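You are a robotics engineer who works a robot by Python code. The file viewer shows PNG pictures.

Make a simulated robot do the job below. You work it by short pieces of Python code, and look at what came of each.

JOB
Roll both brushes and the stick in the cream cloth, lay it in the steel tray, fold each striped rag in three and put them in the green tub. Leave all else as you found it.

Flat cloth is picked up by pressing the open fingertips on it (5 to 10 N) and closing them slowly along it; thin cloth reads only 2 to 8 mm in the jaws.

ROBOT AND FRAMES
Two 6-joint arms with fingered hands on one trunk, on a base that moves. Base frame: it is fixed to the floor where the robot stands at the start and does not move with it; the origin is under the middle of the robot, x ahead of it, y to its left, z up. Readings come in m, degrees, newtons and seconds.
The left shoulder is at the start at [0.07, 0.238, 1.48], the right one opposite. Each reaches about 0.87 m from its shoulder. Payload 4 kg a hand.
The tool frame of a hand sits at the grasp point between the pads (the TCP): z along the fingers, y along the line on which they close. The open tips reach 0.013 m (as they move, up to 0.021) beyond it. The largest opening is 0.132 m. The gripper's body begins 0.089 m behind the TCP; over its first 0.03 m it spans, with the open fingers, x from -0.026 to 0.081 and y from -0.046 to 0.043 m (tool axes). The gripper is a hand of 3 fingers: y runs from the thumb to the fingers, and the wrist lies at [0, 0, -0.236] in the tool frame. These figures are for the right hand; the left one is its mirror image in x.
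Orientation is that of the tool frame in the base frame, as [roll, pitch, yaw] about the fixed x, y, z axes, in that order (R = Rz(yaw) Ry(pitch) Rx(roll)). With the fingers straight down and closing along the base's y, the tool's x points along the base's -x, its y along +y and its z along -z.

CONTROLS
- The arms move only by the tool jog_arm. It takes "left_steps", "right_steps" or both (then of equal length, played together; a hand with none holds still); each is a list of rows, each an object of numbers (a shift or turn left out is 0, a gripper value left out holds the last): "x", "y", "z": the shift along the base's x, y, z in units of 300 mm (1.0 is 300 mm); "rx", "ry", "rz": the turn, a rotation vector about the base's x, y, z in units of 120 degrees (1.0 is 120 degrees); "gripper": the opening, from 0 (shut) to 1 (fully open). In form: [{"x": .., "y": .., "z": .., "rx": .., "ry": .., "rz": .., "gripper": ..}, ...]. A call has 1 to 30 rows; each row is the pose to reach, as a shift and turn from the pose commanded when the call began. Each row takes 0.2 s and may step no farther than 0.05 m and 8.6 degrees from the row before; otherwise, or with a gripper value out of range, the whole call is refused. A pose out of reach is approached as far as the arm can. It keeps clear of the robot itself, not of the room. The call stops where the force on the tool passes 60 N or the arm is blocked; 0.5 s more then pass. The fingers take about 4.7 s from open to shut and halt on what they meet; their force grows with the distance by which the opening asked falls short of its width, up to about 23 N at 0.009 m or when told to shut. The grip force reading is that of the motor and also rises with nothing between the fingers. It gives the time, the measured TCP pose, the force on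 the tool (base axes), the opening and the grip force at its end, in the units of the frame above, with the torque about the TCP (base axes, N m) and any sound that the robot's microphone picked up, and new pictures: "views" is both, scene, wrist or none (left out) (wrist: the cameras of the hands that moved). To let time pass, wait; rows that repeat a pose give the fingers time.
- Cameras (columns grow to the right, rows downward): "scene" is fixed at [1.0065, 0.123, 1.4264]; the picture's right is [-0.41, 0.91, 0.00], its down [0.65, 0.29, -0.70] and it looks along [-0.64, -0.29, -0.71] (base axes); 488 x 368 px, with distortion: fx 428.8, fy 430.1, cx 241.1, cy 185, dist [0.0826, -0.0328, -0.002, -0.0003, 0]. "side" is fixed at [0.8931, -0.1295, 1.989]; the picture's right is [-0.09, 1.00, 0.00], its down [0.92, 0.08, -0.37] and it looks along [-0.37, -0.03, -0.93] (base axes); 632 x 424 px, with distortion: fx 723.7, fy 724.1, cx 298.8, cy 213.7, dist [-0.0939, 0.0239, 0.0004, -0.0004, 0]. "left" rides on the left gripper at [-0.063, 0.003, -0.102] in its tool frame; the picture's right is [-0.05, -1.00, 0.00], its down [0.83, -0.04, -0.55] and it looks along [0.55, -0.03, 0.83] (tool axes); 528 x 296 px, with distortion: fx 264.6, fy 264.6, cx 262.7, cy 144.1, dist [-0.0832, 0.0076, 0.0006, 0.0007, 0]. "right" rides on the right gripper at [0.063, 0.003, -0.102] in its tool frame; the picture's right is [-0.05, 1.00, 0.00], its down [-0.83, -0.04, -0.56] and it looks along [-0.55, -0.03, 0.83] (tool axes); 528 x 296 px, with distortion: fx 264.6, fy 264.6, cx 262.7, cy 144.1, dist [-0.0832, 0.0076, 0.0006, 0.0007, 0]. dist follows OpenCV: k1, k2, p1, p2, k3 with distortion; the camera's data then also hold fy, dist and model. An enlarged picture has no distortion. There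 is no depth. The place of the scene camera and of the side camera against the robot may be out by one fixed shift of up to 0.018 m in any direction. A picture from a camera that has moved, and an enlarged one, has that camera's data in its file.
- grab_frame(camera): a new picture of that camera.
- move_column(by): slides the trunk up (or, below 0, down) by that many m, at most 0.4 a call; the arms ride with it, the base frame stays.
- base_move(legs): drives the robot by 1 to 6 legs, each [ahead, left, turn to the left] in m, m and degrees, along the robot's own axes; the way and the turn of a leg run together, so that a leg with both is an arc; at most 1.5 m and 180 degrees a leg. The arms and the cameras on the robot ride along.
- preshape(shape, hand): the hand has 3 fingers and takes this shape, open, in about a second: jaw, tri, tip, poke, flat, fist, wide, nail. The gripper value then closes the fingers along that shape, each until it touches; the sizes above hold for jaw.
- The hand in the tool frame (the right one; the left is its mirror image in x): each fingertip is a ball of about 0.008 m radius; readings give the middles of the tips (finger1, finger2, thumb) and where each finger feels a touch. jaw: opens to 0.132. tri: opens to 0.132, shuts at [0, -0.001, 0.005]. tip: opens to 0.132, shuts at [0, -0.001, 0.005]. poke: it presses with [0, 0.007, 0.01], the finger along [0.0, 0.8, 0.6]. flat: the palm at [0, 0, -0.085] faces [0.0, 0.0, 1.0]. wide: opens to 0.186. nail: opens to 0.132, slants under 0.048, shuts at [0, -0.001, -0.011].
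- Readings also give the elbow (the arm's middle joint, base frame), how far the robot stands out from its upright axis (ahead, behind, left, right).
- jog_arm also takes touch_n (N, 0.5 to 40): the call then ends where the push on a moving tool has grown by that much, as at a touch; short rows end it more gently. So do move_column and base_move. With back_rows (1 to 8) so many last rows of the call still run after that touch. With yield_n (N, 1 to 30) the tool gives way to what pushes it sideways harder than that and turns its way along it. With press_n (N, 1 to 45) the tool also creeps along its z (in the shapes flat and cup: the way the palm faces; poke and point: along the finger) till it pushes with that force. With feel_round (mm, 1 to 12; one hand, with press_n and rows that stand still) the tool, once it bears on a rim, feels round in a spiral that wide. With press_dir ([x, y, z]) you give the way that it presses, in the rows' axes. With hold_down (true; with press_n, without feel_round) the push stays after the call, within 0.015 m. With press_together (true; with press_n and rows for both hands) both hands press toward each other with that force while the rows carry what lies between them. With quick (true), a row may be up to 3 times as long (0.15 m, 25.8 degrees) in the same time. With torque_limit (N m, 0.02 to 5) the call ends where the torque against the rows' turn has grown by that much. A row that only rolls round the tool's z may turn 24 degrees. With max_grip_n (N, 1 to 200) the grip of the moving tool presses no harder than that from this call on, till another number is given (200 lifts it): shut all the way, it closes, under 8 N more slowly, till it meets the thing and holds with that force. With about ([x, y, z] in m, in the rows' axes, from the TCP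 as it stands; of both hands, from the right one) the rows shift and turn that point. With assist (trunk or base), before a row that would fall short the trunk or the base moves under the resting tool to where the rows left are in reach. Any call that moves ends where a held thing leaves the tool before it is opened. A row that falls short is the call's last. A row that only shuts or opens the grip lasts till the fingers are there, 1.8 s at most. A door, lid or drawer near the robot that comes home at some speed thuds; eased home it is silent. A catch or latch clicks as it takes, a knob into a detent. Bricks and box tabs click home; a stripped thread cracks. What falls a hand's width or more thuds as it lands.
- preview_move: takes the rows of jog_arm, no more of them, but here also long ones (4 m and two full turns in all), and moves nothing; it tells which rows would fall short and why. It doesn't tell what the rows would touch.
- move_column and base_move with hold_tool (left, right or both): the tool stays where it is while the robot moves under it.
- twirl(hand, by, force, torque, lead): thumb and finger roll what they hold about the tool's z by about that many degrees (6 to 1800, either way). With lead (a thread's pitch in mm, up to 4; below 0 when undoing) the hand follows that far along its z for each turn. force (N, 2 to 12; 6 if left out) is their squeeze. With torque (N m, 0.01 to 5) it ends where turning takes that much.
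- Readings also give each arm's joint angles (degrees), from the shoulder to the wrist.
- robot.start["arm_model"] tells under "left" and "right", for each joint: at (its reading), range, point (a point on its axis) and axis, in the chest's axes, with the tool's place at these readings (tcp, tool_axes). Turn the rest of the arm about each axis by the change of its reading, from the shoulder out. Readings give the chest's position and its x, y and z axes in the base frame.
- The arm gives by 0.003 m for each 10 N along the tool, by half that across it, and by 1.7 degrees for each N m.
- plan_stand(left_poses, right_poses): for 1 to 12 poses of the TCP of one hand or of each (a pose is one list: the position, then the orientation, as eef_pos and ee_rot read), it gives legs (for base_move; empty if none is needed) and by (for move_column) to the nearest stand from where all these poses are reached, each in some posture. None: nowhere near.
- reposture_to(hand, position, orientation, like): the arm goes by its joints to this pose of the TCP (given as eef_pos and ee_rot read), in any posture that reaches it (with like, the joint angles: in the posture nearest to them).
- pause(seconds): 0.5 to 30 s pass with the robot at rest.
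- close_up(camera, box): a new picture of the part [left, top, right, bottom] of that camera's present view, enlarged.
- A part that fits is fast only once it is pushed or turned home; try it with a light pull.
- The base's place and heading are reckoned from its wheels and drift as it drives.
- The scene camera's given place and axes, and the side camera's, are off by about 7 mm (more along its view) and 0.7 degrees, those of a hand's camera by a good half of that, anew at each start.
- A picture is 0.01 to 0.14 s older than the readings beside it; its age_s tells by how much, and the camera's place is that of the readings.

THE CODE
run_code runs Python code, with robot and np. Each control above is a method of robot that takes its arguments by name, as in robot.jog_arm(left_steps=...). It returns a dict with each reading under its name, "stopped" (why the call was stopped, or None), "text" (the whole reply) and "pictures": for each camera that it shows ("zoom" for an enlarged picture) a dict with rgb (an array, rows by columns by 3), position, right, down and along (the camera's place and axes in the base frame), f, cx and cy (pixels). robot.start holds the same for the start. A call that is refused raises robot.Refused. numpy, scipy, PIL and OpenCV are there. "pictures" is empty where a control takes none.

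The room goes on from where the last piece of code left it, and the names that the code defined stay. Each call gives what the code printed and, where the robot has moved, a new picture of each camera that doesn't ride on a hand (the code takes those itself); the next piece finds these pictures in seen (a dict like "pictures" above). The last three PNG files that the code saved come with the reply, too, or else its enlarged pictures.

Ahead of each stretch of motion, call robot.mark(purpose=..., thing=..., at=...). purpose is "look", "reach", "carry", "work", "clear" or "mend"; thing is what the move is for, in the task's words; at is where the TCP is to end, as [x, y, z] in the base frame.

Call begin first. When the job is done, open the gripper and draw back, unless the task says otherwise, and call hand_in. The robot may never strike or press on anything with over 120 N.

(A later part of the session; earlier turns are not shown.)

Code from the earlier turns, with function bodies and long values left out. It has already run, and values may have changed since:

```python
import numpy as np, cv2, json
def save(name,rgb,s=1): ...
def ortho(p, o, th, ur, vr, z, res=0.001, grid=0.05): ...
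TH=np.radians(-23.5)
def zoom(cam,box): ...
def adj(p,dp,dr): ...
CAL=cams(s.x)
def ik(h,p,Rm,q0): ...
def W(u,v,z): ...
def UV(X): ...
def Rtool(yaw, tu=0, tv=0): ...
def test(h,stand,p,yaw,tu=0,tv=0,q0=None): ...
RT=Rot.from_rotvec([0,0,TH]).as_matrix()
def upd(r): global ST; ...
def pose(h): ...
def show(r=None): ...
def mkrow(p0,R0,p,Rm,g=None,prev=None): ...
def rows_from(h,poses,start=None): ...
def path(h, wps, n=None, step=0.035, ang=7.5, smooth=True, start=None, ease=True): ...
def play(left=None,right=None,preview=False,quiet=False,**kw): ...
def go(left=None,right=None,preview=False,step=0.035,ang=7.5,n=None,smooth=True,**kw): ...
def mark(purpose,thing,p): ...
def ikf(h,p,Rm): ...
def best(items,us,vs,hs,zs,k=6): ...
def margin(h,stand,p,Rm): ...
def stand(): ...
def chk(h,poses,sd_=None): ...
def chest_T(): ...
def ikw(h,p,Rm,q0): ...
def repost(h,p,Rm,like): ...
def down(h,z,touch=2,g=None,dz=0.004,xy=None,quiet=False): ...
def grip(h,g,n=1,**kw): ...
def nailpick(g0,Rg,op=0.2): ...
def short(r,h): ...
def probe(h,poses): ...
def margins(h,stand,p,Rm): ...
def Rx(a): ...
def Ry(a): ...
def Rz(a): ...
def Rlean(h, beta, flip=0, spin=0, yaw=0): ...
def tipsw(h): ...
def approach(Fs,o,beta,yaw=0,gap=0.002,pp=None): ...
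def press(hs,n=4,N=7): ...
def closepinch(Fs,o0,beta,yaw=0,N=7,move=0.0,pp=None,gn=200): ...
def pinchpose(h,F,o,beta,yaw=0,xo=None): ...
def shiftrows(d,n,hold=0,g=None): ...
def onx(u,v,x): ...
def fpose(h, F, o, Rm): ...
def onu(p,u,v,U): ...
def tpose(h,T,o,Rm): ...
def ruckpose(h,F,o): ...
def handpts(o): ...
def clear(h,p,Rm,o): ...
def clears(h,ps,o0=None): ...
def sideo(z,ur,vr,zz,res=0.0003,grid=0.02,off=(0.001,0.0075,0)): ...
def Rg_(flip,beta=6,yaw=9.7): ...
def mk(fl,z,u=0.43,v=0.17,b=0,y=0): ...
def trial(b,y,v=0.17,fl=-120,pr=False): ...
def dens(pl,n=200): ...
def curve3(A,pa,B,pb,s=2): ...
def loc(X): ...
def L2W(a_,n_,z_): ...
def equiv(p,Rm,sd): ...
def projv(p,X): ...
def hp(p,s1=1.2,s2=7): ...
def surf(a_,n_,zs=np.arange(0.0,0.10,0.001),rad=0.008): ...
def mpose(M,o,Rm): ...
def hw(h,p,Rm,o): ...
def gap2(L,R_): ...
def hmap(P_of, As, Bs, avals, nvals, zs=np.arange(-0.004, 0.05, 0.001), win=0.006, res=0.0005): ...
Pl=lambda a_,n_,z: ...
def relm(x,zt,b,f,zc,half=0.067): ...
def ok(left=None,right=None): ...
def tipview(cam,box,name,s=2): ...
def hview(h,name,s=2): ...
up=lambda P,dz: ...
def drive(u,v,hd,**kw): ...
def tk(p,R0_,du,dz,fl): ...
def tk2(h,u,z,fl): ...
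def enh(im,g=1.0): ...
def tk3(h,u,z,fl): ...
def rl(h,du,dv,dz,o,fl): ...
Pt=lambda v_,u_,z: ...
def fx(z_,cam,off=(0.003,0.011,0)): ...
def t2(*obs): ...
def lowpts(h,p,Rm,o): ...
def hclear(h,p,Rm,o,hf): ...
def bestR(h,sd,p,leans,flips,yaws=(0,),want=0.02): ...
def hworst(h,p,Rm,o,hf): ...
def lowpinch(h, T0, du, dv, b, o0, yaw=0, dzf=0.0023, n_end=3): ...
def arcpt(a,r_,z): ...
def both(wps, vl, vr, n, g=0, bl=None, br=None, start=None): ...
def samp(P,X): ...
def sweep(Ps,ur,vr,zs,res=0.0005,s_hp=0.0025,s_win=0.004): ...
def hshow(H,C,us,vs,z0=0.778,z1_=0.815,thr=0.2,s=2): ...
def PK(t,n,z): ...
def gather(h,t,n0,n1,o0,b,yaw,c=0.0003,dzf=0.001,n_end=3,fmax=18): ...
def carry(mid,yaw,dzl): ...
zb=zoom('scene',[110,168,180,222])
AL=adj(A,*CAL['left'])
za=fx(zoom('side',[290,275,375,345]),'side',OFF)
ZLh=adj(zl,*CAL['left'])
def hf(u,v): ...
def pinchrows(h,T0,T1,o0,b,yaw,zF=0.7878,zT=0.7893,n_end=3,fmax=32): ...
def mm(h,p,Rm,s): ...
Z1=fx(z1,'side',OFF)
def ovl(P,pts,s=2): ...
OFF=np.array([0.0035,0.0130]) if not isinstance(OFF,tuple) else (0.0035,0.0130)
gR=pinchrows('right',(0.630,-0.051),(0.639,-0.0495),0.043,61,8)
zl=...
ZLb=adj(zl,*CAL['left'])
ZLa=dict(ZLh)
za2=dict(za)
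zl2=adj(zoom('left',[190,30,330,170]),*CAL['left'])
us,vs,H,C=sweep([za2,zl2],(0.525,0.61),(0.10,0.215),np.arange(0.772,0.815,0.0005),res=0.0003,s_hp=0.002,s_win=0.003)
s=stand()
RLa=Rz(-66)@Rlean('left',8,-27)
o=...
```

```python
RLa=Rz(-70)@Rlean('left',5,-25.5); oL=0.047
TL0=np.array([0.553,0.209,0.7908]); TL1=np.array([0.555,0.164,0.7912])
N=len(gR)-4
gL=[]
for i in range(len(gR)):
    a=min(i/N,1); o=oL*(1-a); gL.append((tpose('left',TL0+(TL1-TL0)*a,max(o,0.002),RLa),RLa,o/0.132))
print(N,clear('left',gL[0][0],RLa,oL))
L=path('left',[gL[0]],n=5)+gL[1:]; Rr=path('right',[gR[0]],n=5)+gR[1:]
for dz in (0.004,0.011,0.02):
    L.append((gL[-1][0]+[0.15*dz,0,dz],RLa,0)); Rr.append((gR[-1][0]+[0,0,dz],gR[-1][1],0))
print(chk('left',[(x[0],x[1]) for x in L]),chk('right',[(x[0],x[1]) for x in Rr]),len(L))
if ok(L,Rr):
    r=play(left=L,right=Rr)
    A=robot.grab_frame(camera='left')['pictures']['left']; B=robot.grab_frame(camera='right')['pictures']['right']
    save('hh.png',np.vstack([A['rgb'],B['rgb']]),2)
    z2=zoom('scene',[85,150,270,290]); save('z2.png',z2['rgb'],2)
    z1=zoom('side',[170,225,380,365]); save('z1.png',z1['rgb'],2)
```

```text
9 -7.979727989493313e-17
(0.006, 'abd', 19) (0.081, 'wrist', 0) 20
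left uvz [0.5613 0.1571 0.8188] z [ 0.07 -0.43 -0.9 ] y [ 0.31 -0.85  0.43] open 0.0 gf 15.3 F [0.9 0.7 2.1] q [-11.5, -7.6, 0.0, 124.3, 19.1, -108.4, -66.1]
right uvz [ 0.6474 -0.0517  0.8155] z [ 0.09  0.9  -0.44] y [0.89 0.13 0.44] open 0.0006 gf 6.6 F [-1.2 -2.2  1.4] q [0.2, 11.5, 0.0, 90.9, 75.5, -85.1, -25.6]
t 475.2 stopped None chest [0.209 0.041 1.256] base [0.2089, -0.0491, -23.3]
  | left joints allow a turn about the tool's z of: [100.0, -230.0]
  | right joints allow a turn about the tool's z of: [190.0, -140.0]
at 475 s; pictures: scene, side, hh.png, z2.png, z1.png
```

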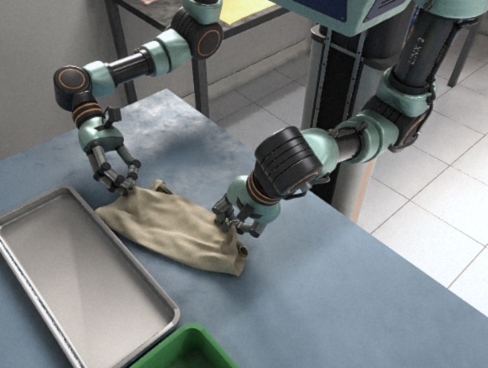

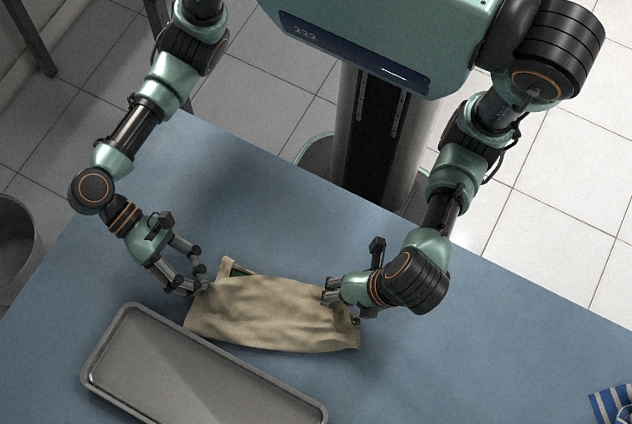

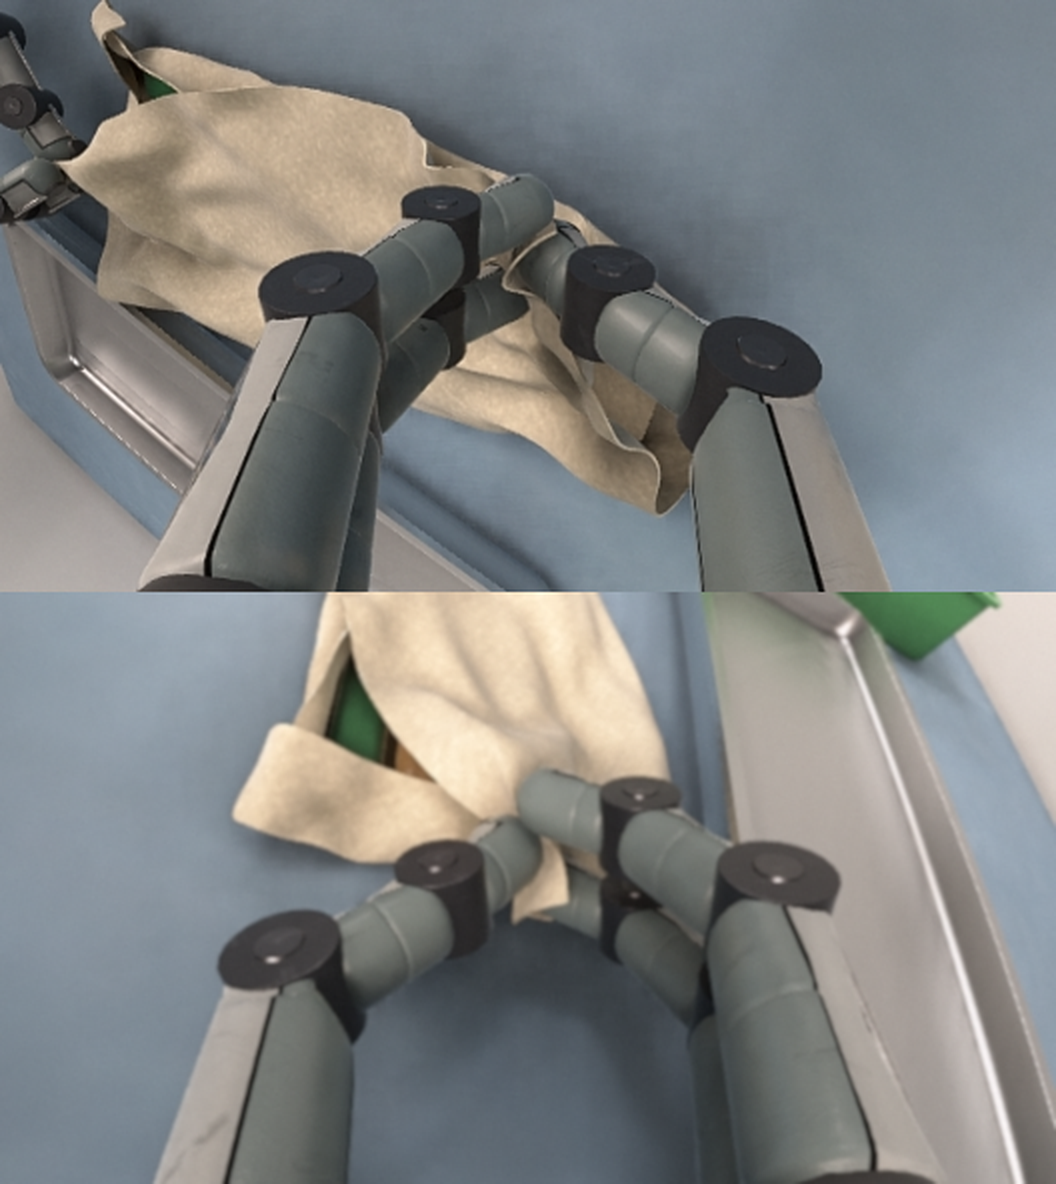

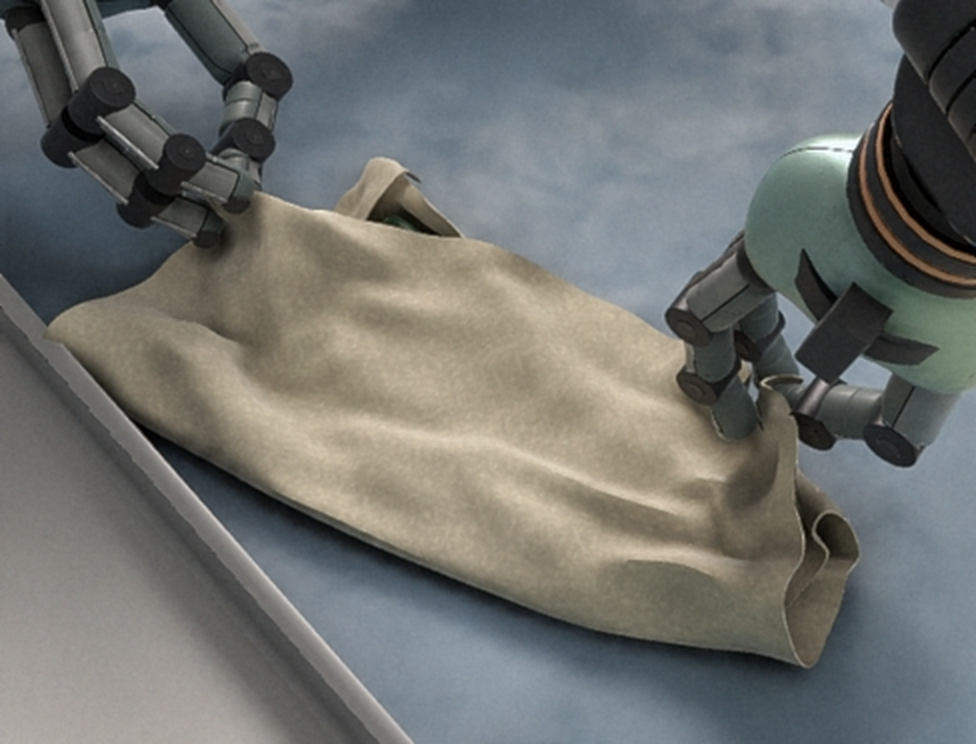

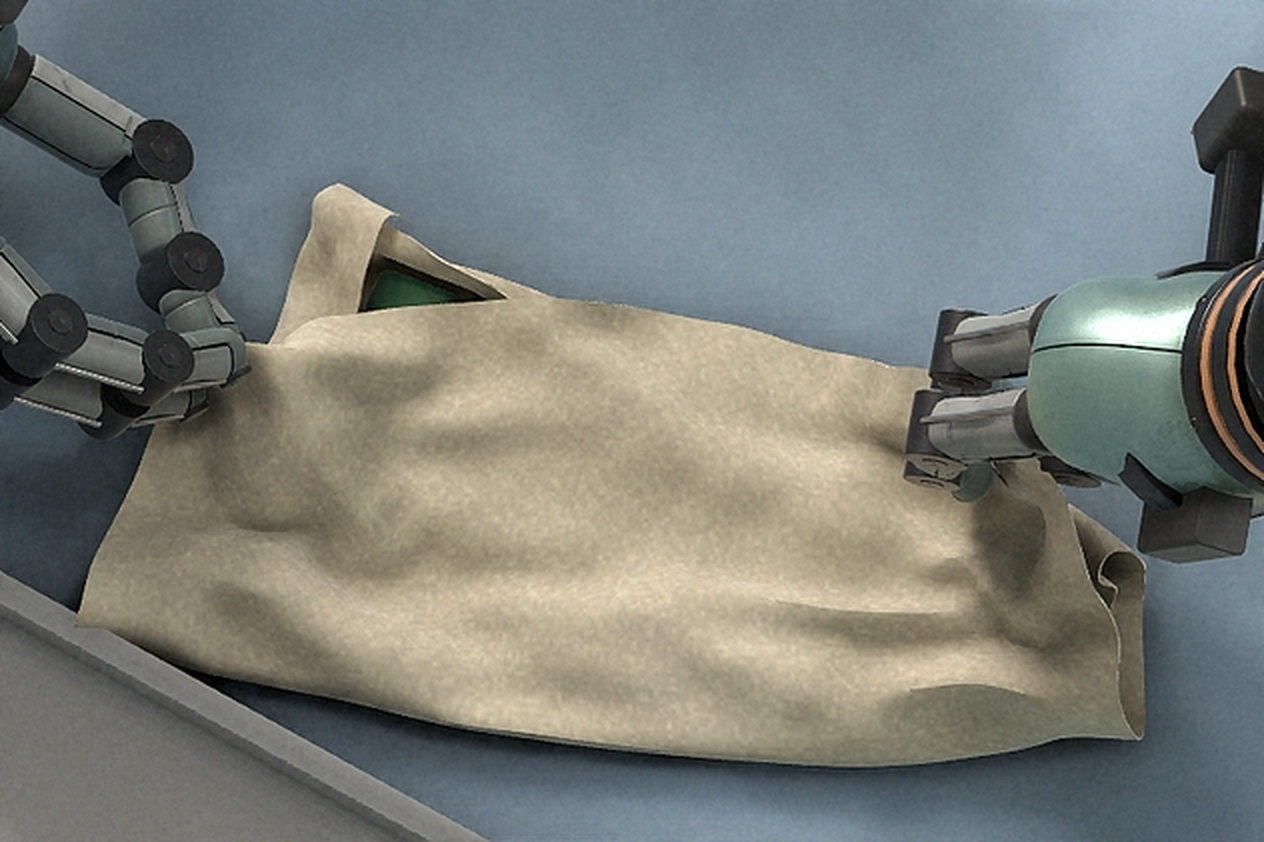

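```python
pl,Rl=pose('left'); pr,Rr_=pose('right')
RLb=Rlean('left',33,10); RRb=Rlean('right',42,10)
eL=np.array([0.780,0.168,0.815]); eR=np.array([0.787,-0.064,0.815])
L=path('left',[(np.array([0.595,0.168,0.872]),Rz(-45)@Rlean('left',24,-24),0),(np.array([0.675,0.170,0.895]),Rz(-15)@Rlean('left',34,-12),0),(np.array([0.745,0.169,0.865]),Rlean('left',33,0),0),(eL,RLb,0)],n=18)
Rr=path('right',[(np.array([0.665,-0.056,0.865]),Rz(6)@Rlean('right',55,-22),0),(np.array([0.715,-0.060,0.895]),Rz(3)@Rlean('right',48,-12),0),(np.array([0.765,-0.063,0.868]),Rlean('right',44,0),0),(eR,RRb,0)],n=18)
print(chk('left',[(x[0],x[1]) for x in L]),chk('right',[(x[0],x[1]) for x in Rr]))
print([round(float(np.linalg.norm(a[0]-b[0])),3) for a,b in zip(L,Rr)])
print([round(float(np.linalg.norm(a[0]-np.array([0.62,0.155,0.785]))),3) for a in L])
print([round(float(hclear('left',x[0],x[1],0.0,hf)),3) for x in L[8:]],hworst('left',eL,RLb,0.024,hf),hworst('right',eR,RRb,0.024,hf))
print(ok(L,Rr))
```

```text
(0.002, 'wrist', 4) (0.025, 'far', 17)
[0.227, 0.229, 0.231, 0.234, 0.237, 0.239, 0.239, 0.24, 0.24, 0.241, 0.241, 0.24, 0.238, 0.236, 0.235, 0.233, 0.232, 0.232]
[0.068, 0.07, 0.075, 0.081, 0.088, 0.092, 0.095, 0.099, 0.106, 0.113, 0.121, 0.126, 0.131, 0.139, 0.147, 0.152, 0.158, 0.163]
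[0.089, 0.093, 0.094, 0.084, 0.059, 0.048, 0.043, 0.041, 0.023, 0.011] (11.2, 30, [0.798, 0.175, 0.801]) (10.2, 15, [0.805, -0.07, 0.8])
True
at 475 s; pictures: scene, side
```

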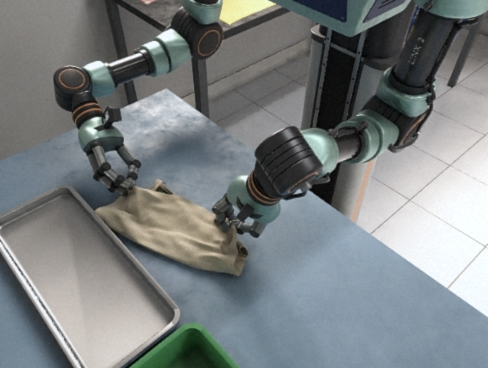

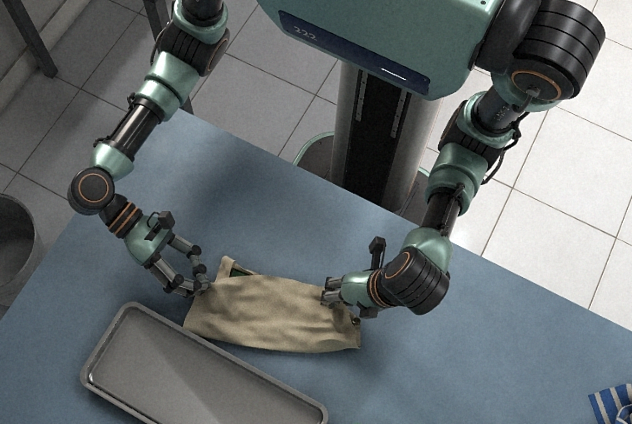

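```python
L=path('left',[(np.array([0.595,0.168,0.872]),Rz(-45)@Rlean('left',24,-29),0),(np.array([0.675,0.170,0.895]),Rz(-15)@Rlean('left',34,-15),0),(np.array([0.745,0.169,0.865]),Rlean('left',33,0),0),(eL,RLb,0)],n=18)
print(chk('left',[(x[0],x[1]) for x in L]))
mark('mend','cream cloth',list(eL))
r=play(left=L,right=Rr)
A=robot.grab_frame(camera='left')['pictures']['left']; B=robot.grab_frame(camera='right')['pictures']['right']
save('hh.png',np.vstack([A['rgb'],B['rgb']]),2)
z2=zoom('scene',[45,150,280,330]); save('z2.png',z2['rgb'],2)
z1=zoom('side',[140,235,380,400]); save('z1.png',z1['rgb'],2)
```

```text
(0.019, 'abd', 0)
left uvz [0.7796 0.168  0.8157] z [-0.14 -0.55 -0.82] y [ 0.99 -0.   -0.17] open 0.0 gf 16.0 F [0.8 0.8 2.3] q [37.2, 1.7, 0.0, 57.0, 35.1, -102.3, 6.6]
right uvz [ 0.7872 -0.0639  0.8145] z [-0.13  0.67 -0.73] y [ 0.98  0.   -0.17] open 0.0 gf 7.1 F [-0.8 -1.6  0.9] q [38.3, 3.0, 0.0, 50.9, 44.4, -97.9, 4.9]
t 479.4 stopped None chest [0.211 0.042 1.256] base [0.2089, -0.0491, -23.3]
  | left joints allow a turn about the tool's z of: [170.0, -160.0]
  | right joints allow a turn about the tool's z of: [160.0, -170.0]
at 479 s; pictures: scene, side, hh.png, z2.png, z1.png
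```

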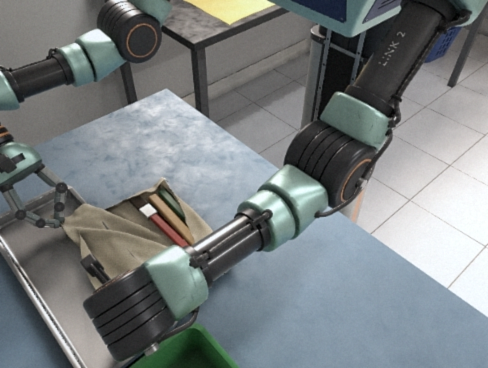

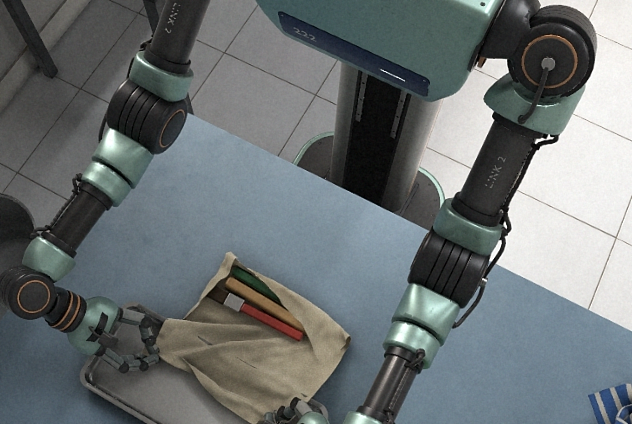

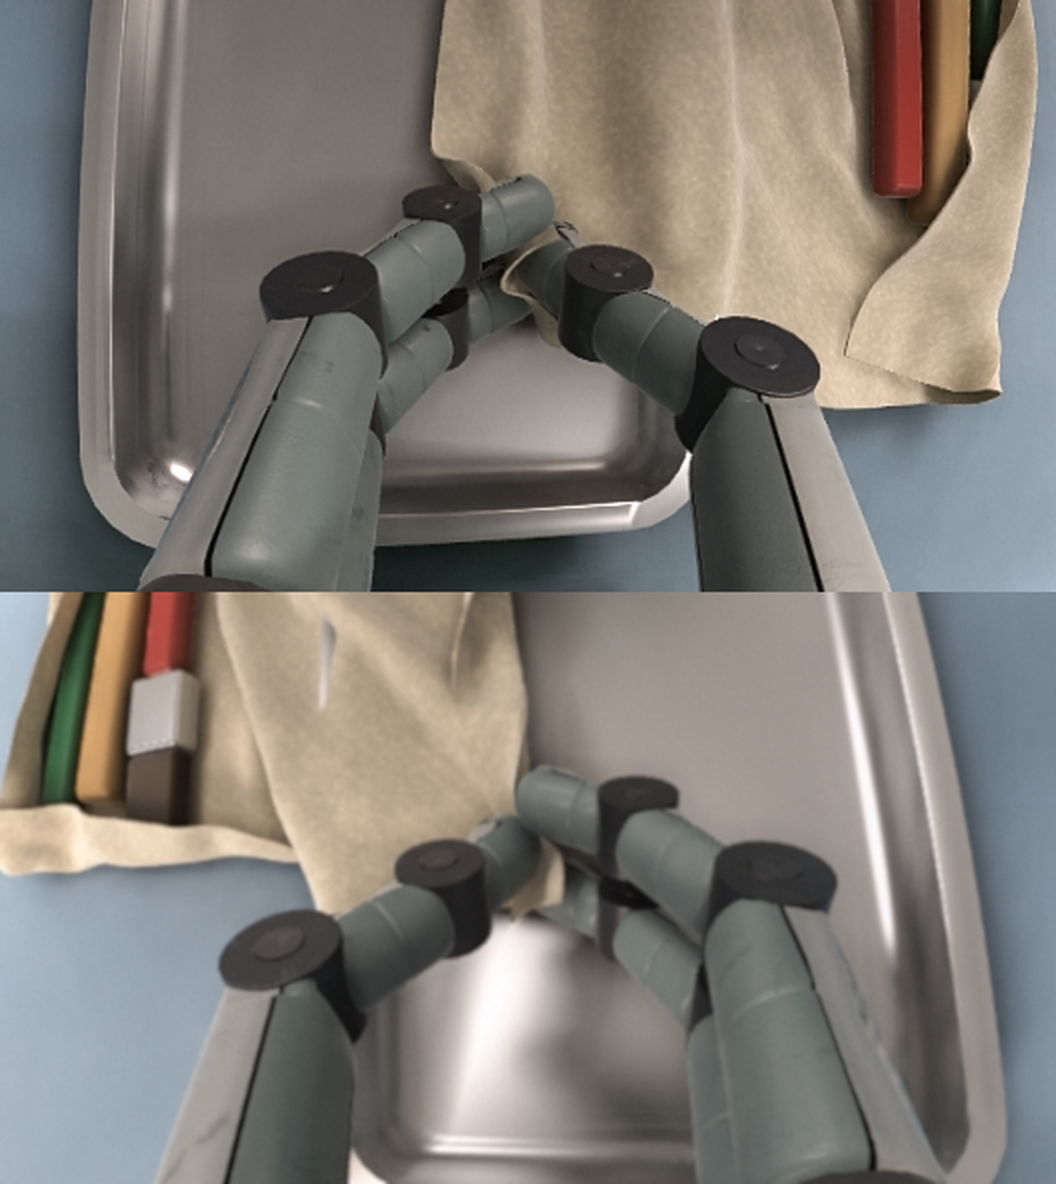

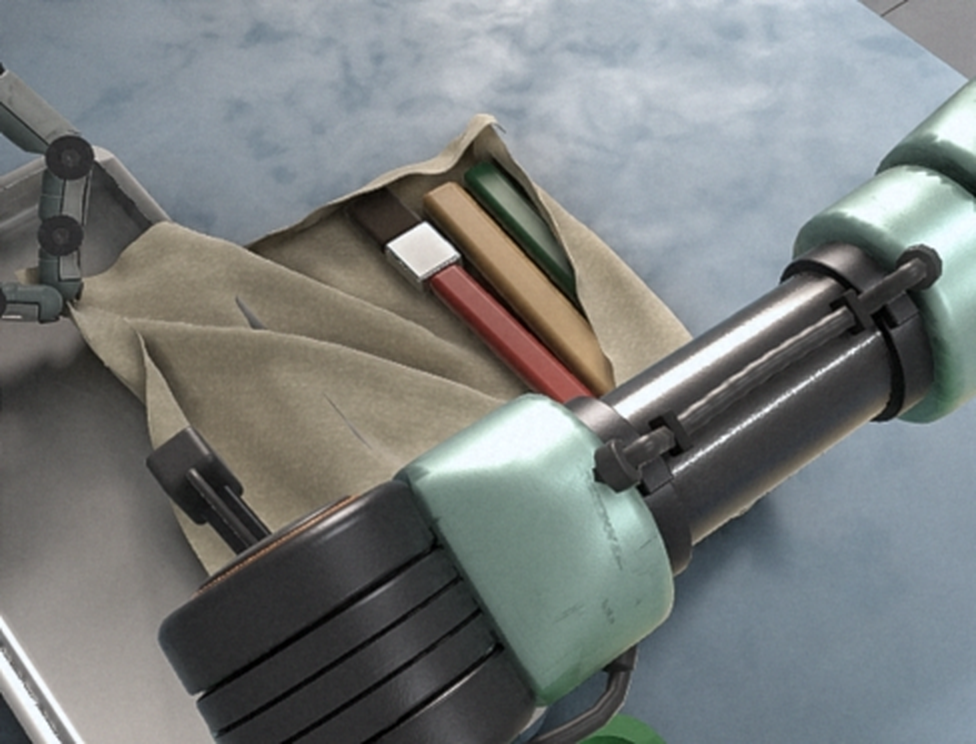

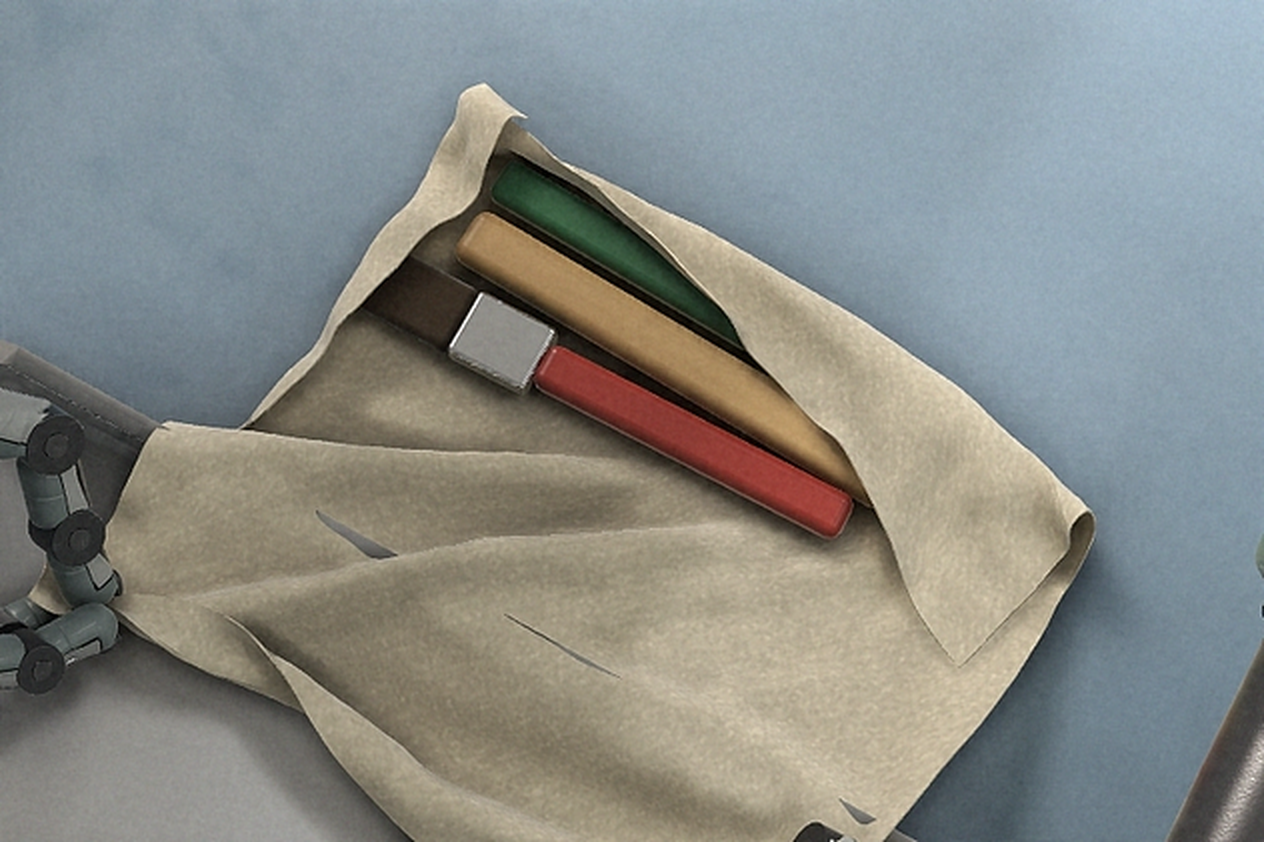

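```python
Z1=fx(z1,'side',OFF); Z2=fx(z2,'scene',OFF); AL=adj(A,*CAL['left'])
o=ortho(Z1,[0,0],TH,(0.53,0.80),(-0.11,0.25),0.79,0.00033,0.02); save('o.png',o)
za=fx(zoom('side',[195,245,300,335]),'side',OFF); zb=fx(zoom('scene',[110,168,200,240]),'scene',OFF)
save('za.png',za['rgb'],2); save('zb.png',zb['rgb'],2)
print('flap L corner',t2((Z1,958,665),(AL,846,355)))
print('N L',t2((Z1,1095,520),(AL,1001,393)))
```

```text
Traceback (most recent call last):
  File "code250", line 1, in <module>
    Z1=fx(z1,'side',OFF); Z2=fx(z2,'scene',OFF); AL=adj(A,*CAL['left'])
  File "code133", line 2, in fx
    B=dict(adj(z_,*CAL[cam])); B['position']=np.array(B['position'])+RT@np.array(off); return B
                                                                     ~~^~~~~~~~~~~~~~
ValueError: matmul: Input operand 1 has a mismatch in its core dimension 0, with gufunc signature (n?,k),(k,m?)->(n?,m?) (size 2 is different from 3)
at 479 s; pictures: none, as the robot has not moved
```

```python
OFF=np.array([0.0035,0.0130,0.0])
Z1=fx(z1,'side',OFF); Z2=fx(z2,'scene',OFF); AL=adj(A,*CAL['left'])
o=ortho(Z1,[0,0],TH,(0.53,0.80),(-0.11,0.25),0.79,0.00033,0.02); save('o.png',o)
za=fx(zoom('side',[195,245,300,335]),'side',OFF); zb=fx(zoom('scene',[110,168,200,240]),'scene',OFF)
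save('za.png',za['rgb'],2); save('zb.png',zb['rgb'],2)
print('flap L corner',t2((Z1,958,665),(AL,846,355)))
print('N L',t2((Z1,1095,520),(AL,1001,393)))
```

```text
flap L corner (array([0.6669, 0.1908, 0.7936]), array([0.001, 0.001]))
N L (array([0.6047, 0.2058, 0.8003]), array([0.0039, 0.0039]))
at 479 s; pictures: o.png, za.png, zb.png
```

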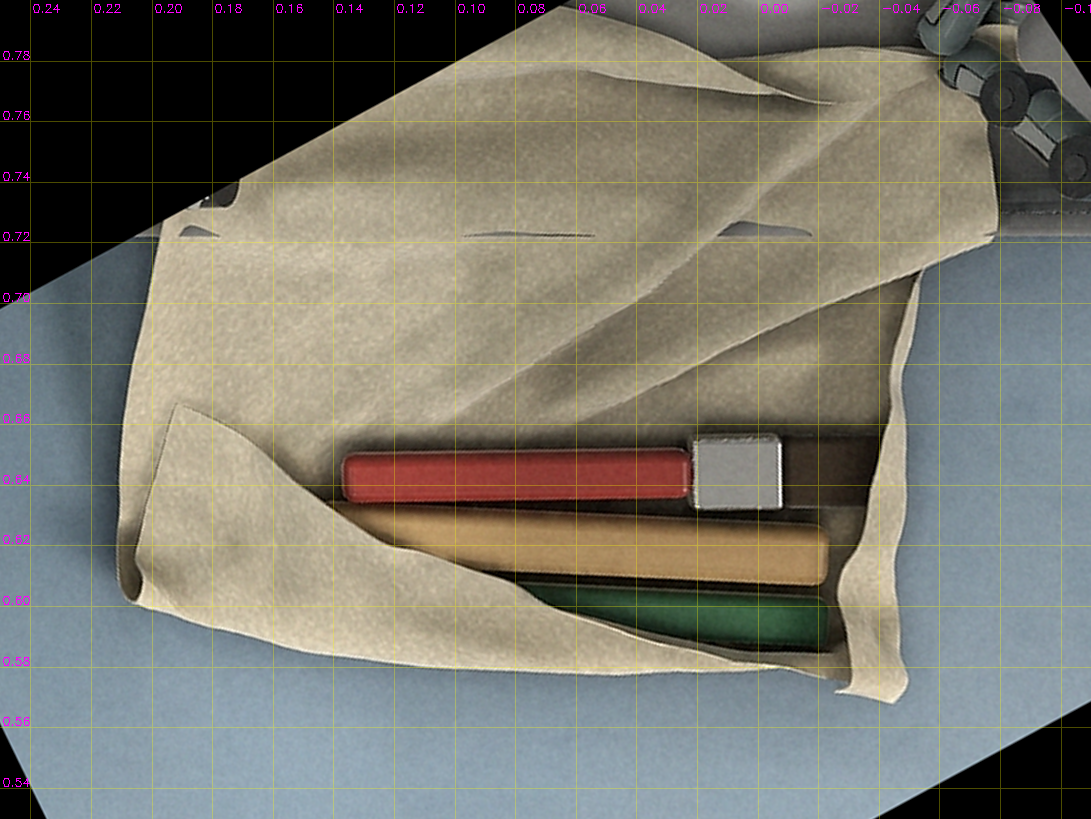

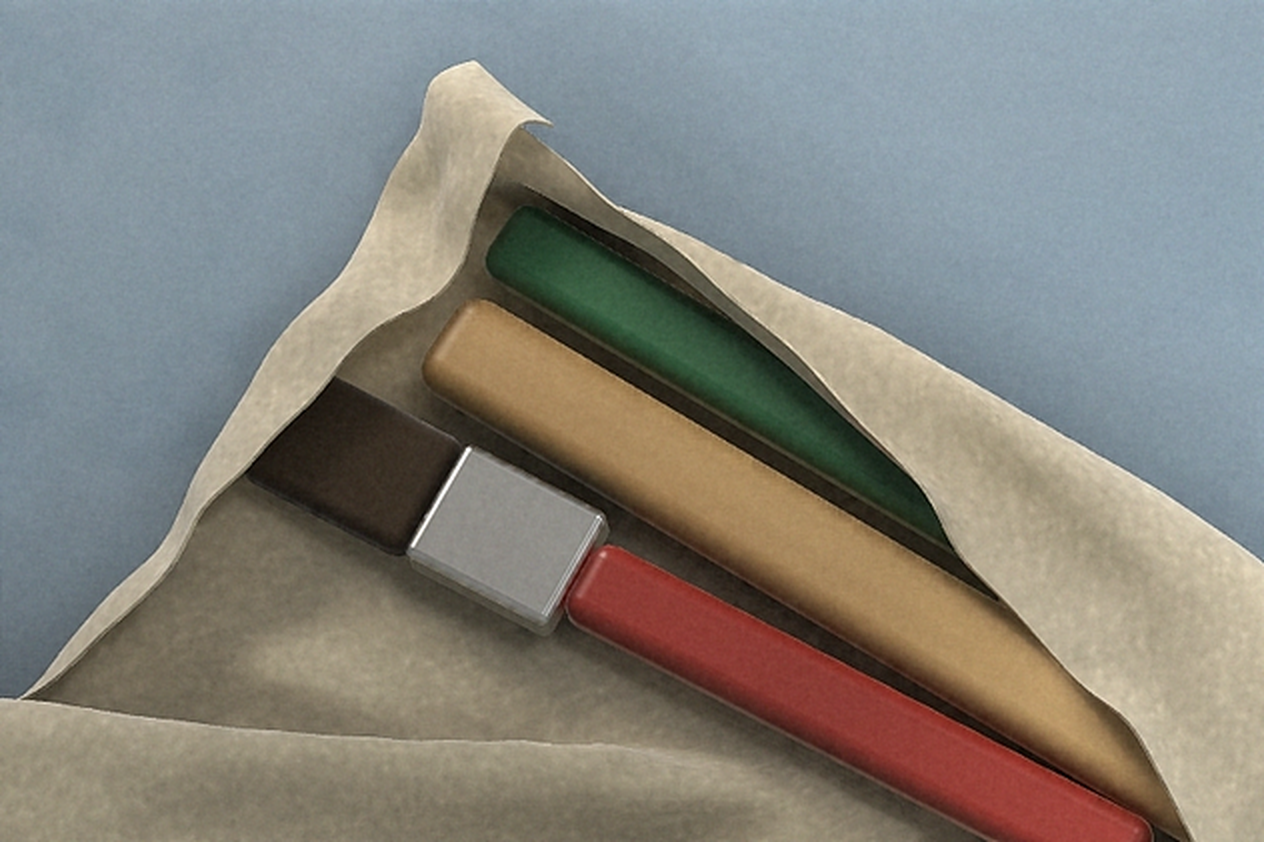

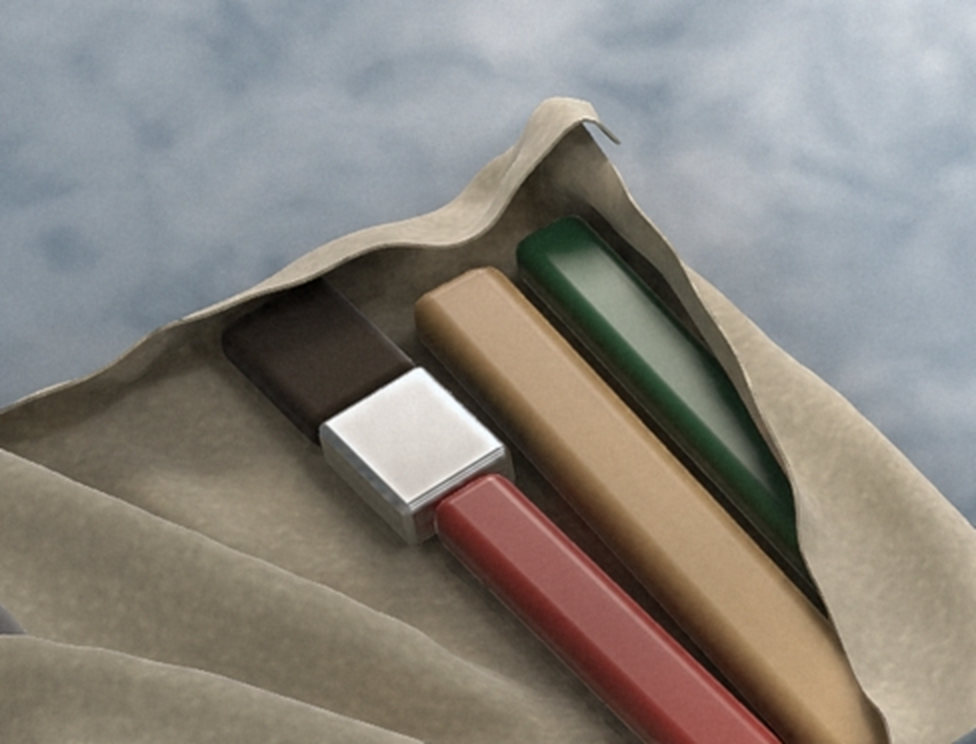

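```python
print('ferrule top corners',t2((za,466,447),(zb,417,368)),t2((za,408,550),(zb,323,420)),t2((za,545,622),(zb,410,503)),t2((za,603,515),(zb,505,450)))
print('red handle top',t2((za,590,575),(zb,468,490)))
print('corner',t2((za,550,123),(zb,620,143)),'turn',t2((za,520,126),(zb,585,122)),'apex',t2((za,473,62),(zb,560,98)))
print('wall top',curve3(za,[(500,160),(475,220),(440,293),(385,322),(340,370),(250,470),(200,520)],zb,[(585,122),(545,160),(500,220),(450,243),(380,247),(330,270),(240,305),(160,328)]))
print('true edge',curve3(za,[(560,155),(620,207),(700,275),(800,360),(920,483),(950,545)],zb,[(590,130),(628,195),(680,258),(740,370),(793,480),(800,545),(830,620)]))
zl=adj(zoom('left',[400,20,528,220]),*CAL['left']); save('zl.png',zl['rgb'],2)
zc=fx(zoom('side',[280,300,360,375]),'side',OFF); save('zc.png',zc['rgb'],2)
```

```text
ferrule top corners (array([ 0.6338, -0.0075,  0.7912]), array([0.0005, 0.0005])) (array([ 0.6554, -0.0063,  0.7935]), array([0.0001, 0.0001])) (array([0.6551, 0.0225, 0.7945]), array([0.0001, 0.0001])) (array([0.633 , 0.0208, 0.7912]), array([0.0006, 0.0006]))
red handle top (array([0.6438, 0.0244, 0.7912]), array([0.0005, 0.0005]))
corner (array([ 0.5747, -0.0233,  0.7998]), array([0.0004, 0.0004])) turn (array([ 0.5798, -0.0262,  0.8069]), array([0.0005, 0.0005])) apex (array([ 0.5731, -0.0428,  0.7981]), array([0.0027, 0.0027]))
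wall top [[ 0.58607621 -0.02650061  0.8045      0.0001    ]
 [ 0.59689364 -0.02604978  0.7988      0.        ]
 [ 0.61155477 -0.02490906  0.7974      0.0001    ]
 [ 0.6211722  -0.03097743  0.7972      0.        ]
 [ 0.633146   -0.03318607  0.7986      0.        ]
 [ 0.65722518 -0.03765519  0.7996      0.        ]
 [ 0.66895178 -0.04029845  0.8008      0.0008    ]]
true edge [[ 0.57484    -0.02222655  0.7836      0.        ]
 [ 0.58101185 -0.004822    0.7945      0.        ]
 [ 0.5884595   0.01717192  0.8073      0.        ]
 [ 0.58432829  0.03369502  0.7674      0.        ]
 [ 0.60323894  0.07070525  0.8046      0.0004    ]
 [ 0.62910373  0.09372835  0.8892      0.        ]]
at 479 s; pictures: zl.png, zc.png
```

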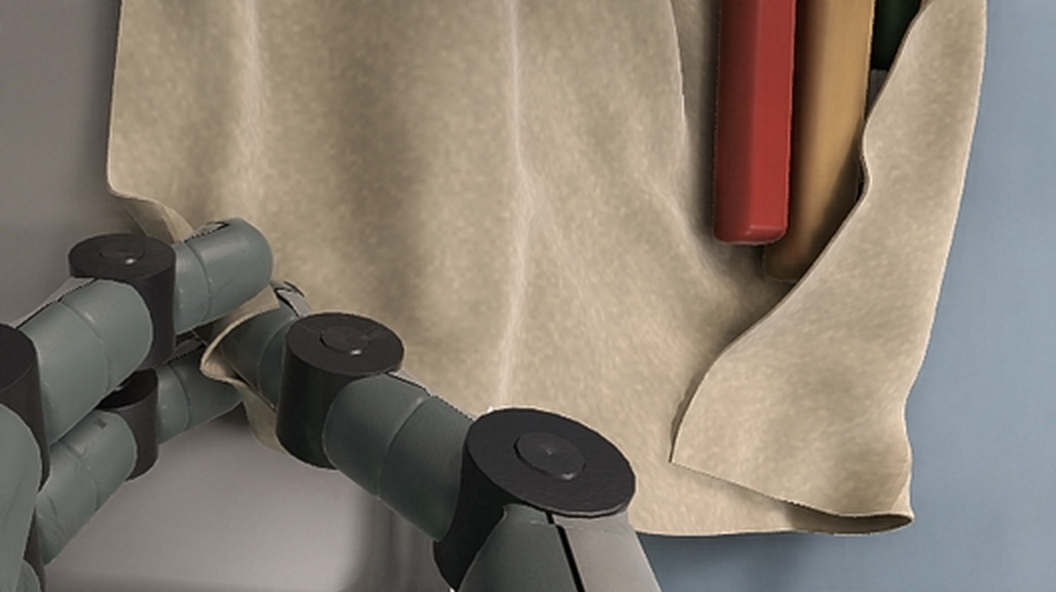

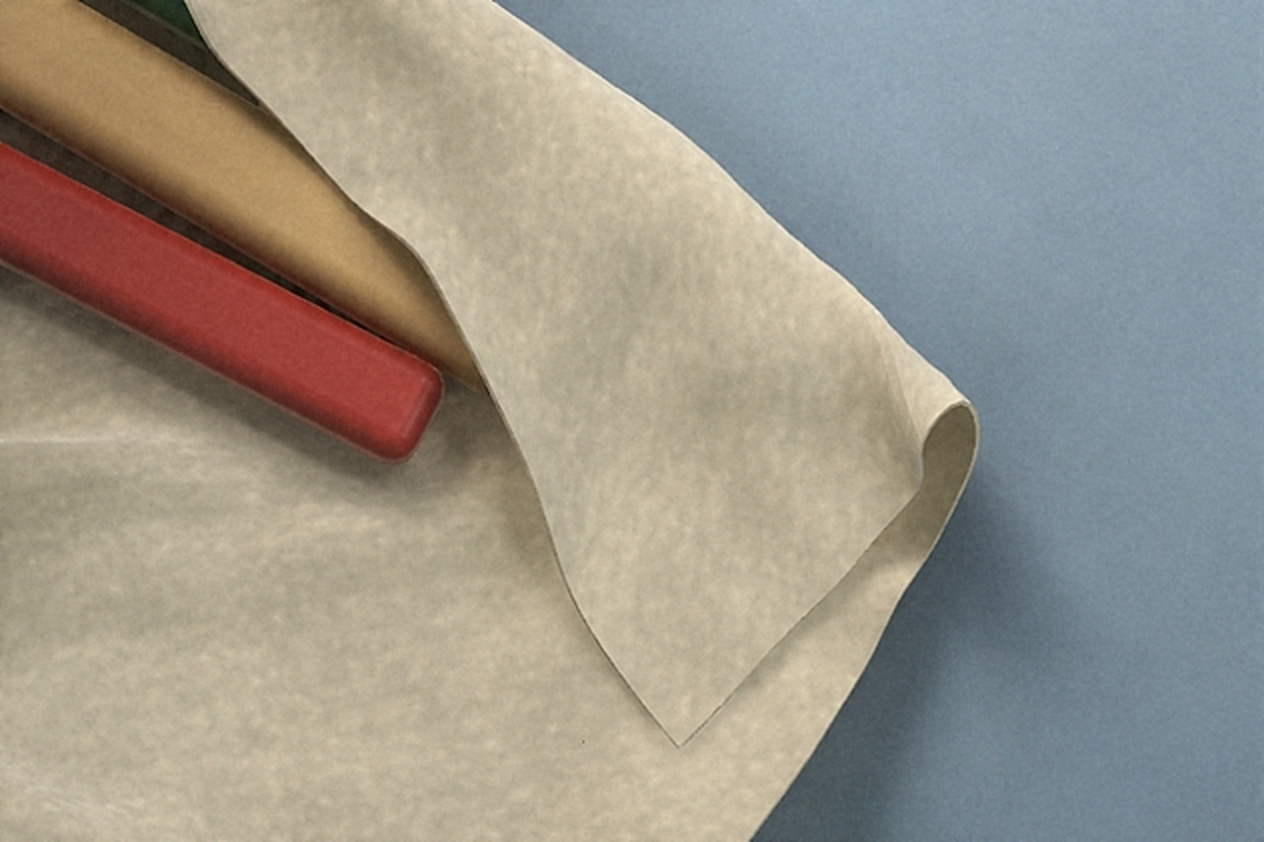

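```python
s=stand()
print([(y,b,f,mm('right',[0.579,-0.04,0.797],Rz(y)@Rlean('right',b,f),s)) for y in (-35,-25) for b in (38,45) for f in (0,-12)])
print([(b,f,mm('left',[0.63,0.105,0.815],Rlean('left',b,f),s)) for b in (50,58) for f in (0,10)])
pl,Rl=pose('left'); pr,Rr_=pose('right')
RRb2=Rz(-30)@Rlean('right',42,-8); pRb=np.array([0.581,-0.041,0.7975]); oRb=0.034
RLd=Rlean('left',57,8); pLd=fpose('left',np.array([0.6435,0.098,0.815]),0.012,RLd)
L=[(pl+[0,0,0.001*i],Rl,0.022/0.132) for i in range(1,5)]; Rr=[(pr+[0,0,0.001*i],Rr_,0.022/0.132) for i in range(1,5)]
L+=path('left',[(pl+[0.002,0.008,0.045],Rl,0.022/0.132),(np.array([0.70,0.135,0.868]),Rlean('left',48,5),0.012/0.132),(pLd,RLd,0.012/0.132)],n=14,start=(L[-1][0],Rl))
Rr+=path('right',[(pr+[0.002,-0.018,0.04],Rr_,0.028/0.132),(np.array([0.68,-0.07,0.862]),Rz(-15)@Rlean('right',44,-4),oRb/0.132),(pRb+[0,-0.002,0.036],RRb2,oRb/0.132)],n=14,start=(Rr[-1][0],Rr_))
print(chk('left',[(x[0],x[1]) for x in L]),chk('right',[(x[0],x[1]) for x in Rr]))
print(min(hclear('left',x[0],x[1],x[2]*0.132,hf) for x in L),min(hclear('right',x[0],x[1],x[2]*0.132,hf) for x in Rr), gap2(L,Rr) if 'gap2' in globals() else '')
```

```text
[(-35, 38, 0, ' -24a'), (-35, 38, -12, ' -90a'), (-35, 45, 0, '  20a'), (-35, 45, -12, ' -32a'), (-25, 38, 0, '  11a'), (-25, 38, -12, ' -35a'), (-25, 45, 0, '  45r'), (-25, 45, -12, '  20a')]
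[(50, 0, '  67a'), (50, 10, '  50w'), (58, 0, '  88w'), (58, 10, '  68w')]
(0.026, 'wrist', 7) (-0.015, 'abd', 17)
Traceback (most recent call last):
  File "code253", line 11, in <module>
    print(min(hclear('left',x[0],x[1],x[2]*0.132,hf) for x in L),min(hclear('right',x[0],x[1],x[2]*0.132,hf) for x in Rr), gap2(L,Rr) if 'gap2' in globals() else '')
                                                                                                                           ~~~~^^^^^^
  File "code83", line 9, in gap2
    a_,ra=hw('left',L[0],L[1],L[2]*0.132); b_,rb=hw('right',R_[0],R_[1],R_[2]*0.132)
                              ~~~~^~~~~~
TypeError: can't multiply sequence by non-int of type 'float'
at 479 s; pictures: none, as the robot has not moved
```

```python
RRb2=Rz(-28)@Rlean('right',48,-6); pRb=np.array([0.581,-0.042,0.7995])
Rr=[(pr+[0,0,0.001*i],Rr_,0.022/0.132) for i in range(1,5)]
Rr+=path('right',[(pr+[0.002,-0.018,0.04],Rr_,0.028/0.132),(np.array([0.68,-0.07,0.862]),Rz(-15)@Rlean('right',46,-4),oRb/0.132),(pRb+[0,-0.002,0.034],RRb2,oRb/0.132)],n=14,start=(Rr[-1][0],Rr_))
print(chk('right',[(x[0],x[1]) for x in Rr]+[(pRb,RRb2)]),clear('right',pRb,RRb2,oRb))
print(min(hclear('left',x[0],x[1],x[2]*0.132,hf) for x in L),min(hclear('right',x[0],x[1],x[2]*0.132,hf) for x in Rr), gap2(L[-1],Rr[-1]))
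mark('mend','near edge of the cream cloth',list(pRb))
if ok(L,Rr):
    r=play(left=L,right=Rr)
    A=robot.grab_frame(camera='left')['pictures']['left']; B=robot.grab_frame(camera='right')['pictures']['right']
    save('hh.png',np.vstack([A['rgb'],B['rgb']]),2)
    z2=zoom('scene',[45,150,280,330]); save('z2.png',z2['rgb'],2)
    z1=zoom('side',[140,235,380,400]); save('z1.png',z1['rgb'],2)
```

```text
(0.027, 'far', 0) 0.0004170007828638387
0.010364073341797564 0.008150953040322095 0.11253406927923956
left uvz [0.6312 0.0956 0.8294] z [-0.08 -0.84 -0.54] y [ 0.99 -0.   -0.14] open 0.0121 gf 0.1 F [1.4 0.7 3.5] q [4.9, 2.1, 0.0, 93.9, 60.1, -99.3, 14.3]
right uvz [ 0.5805 -0.0438  0.8343] z [ 0.41  0.63 -0.66] y [ 0.88 -0.47  0.1 ] open 0.0344 gf 0.1 F [-1.  -0.5  0.1] q [-25.4, -1.0, 0.0, 127.5, 39.8, -74.9, 23.9]
t 483.5 stopped None chest [0.208 0.042 1.256] base [0.2089, -0.0491, -23.3]
  | left joints allow a turn about the tool's z of: [180.0, -150.0]
  | right joints allow a turn about the tool's z of: [140.0, -190.0]
at 483 s; pictures: scene, side, hh.png, z2.png, z1.png
```

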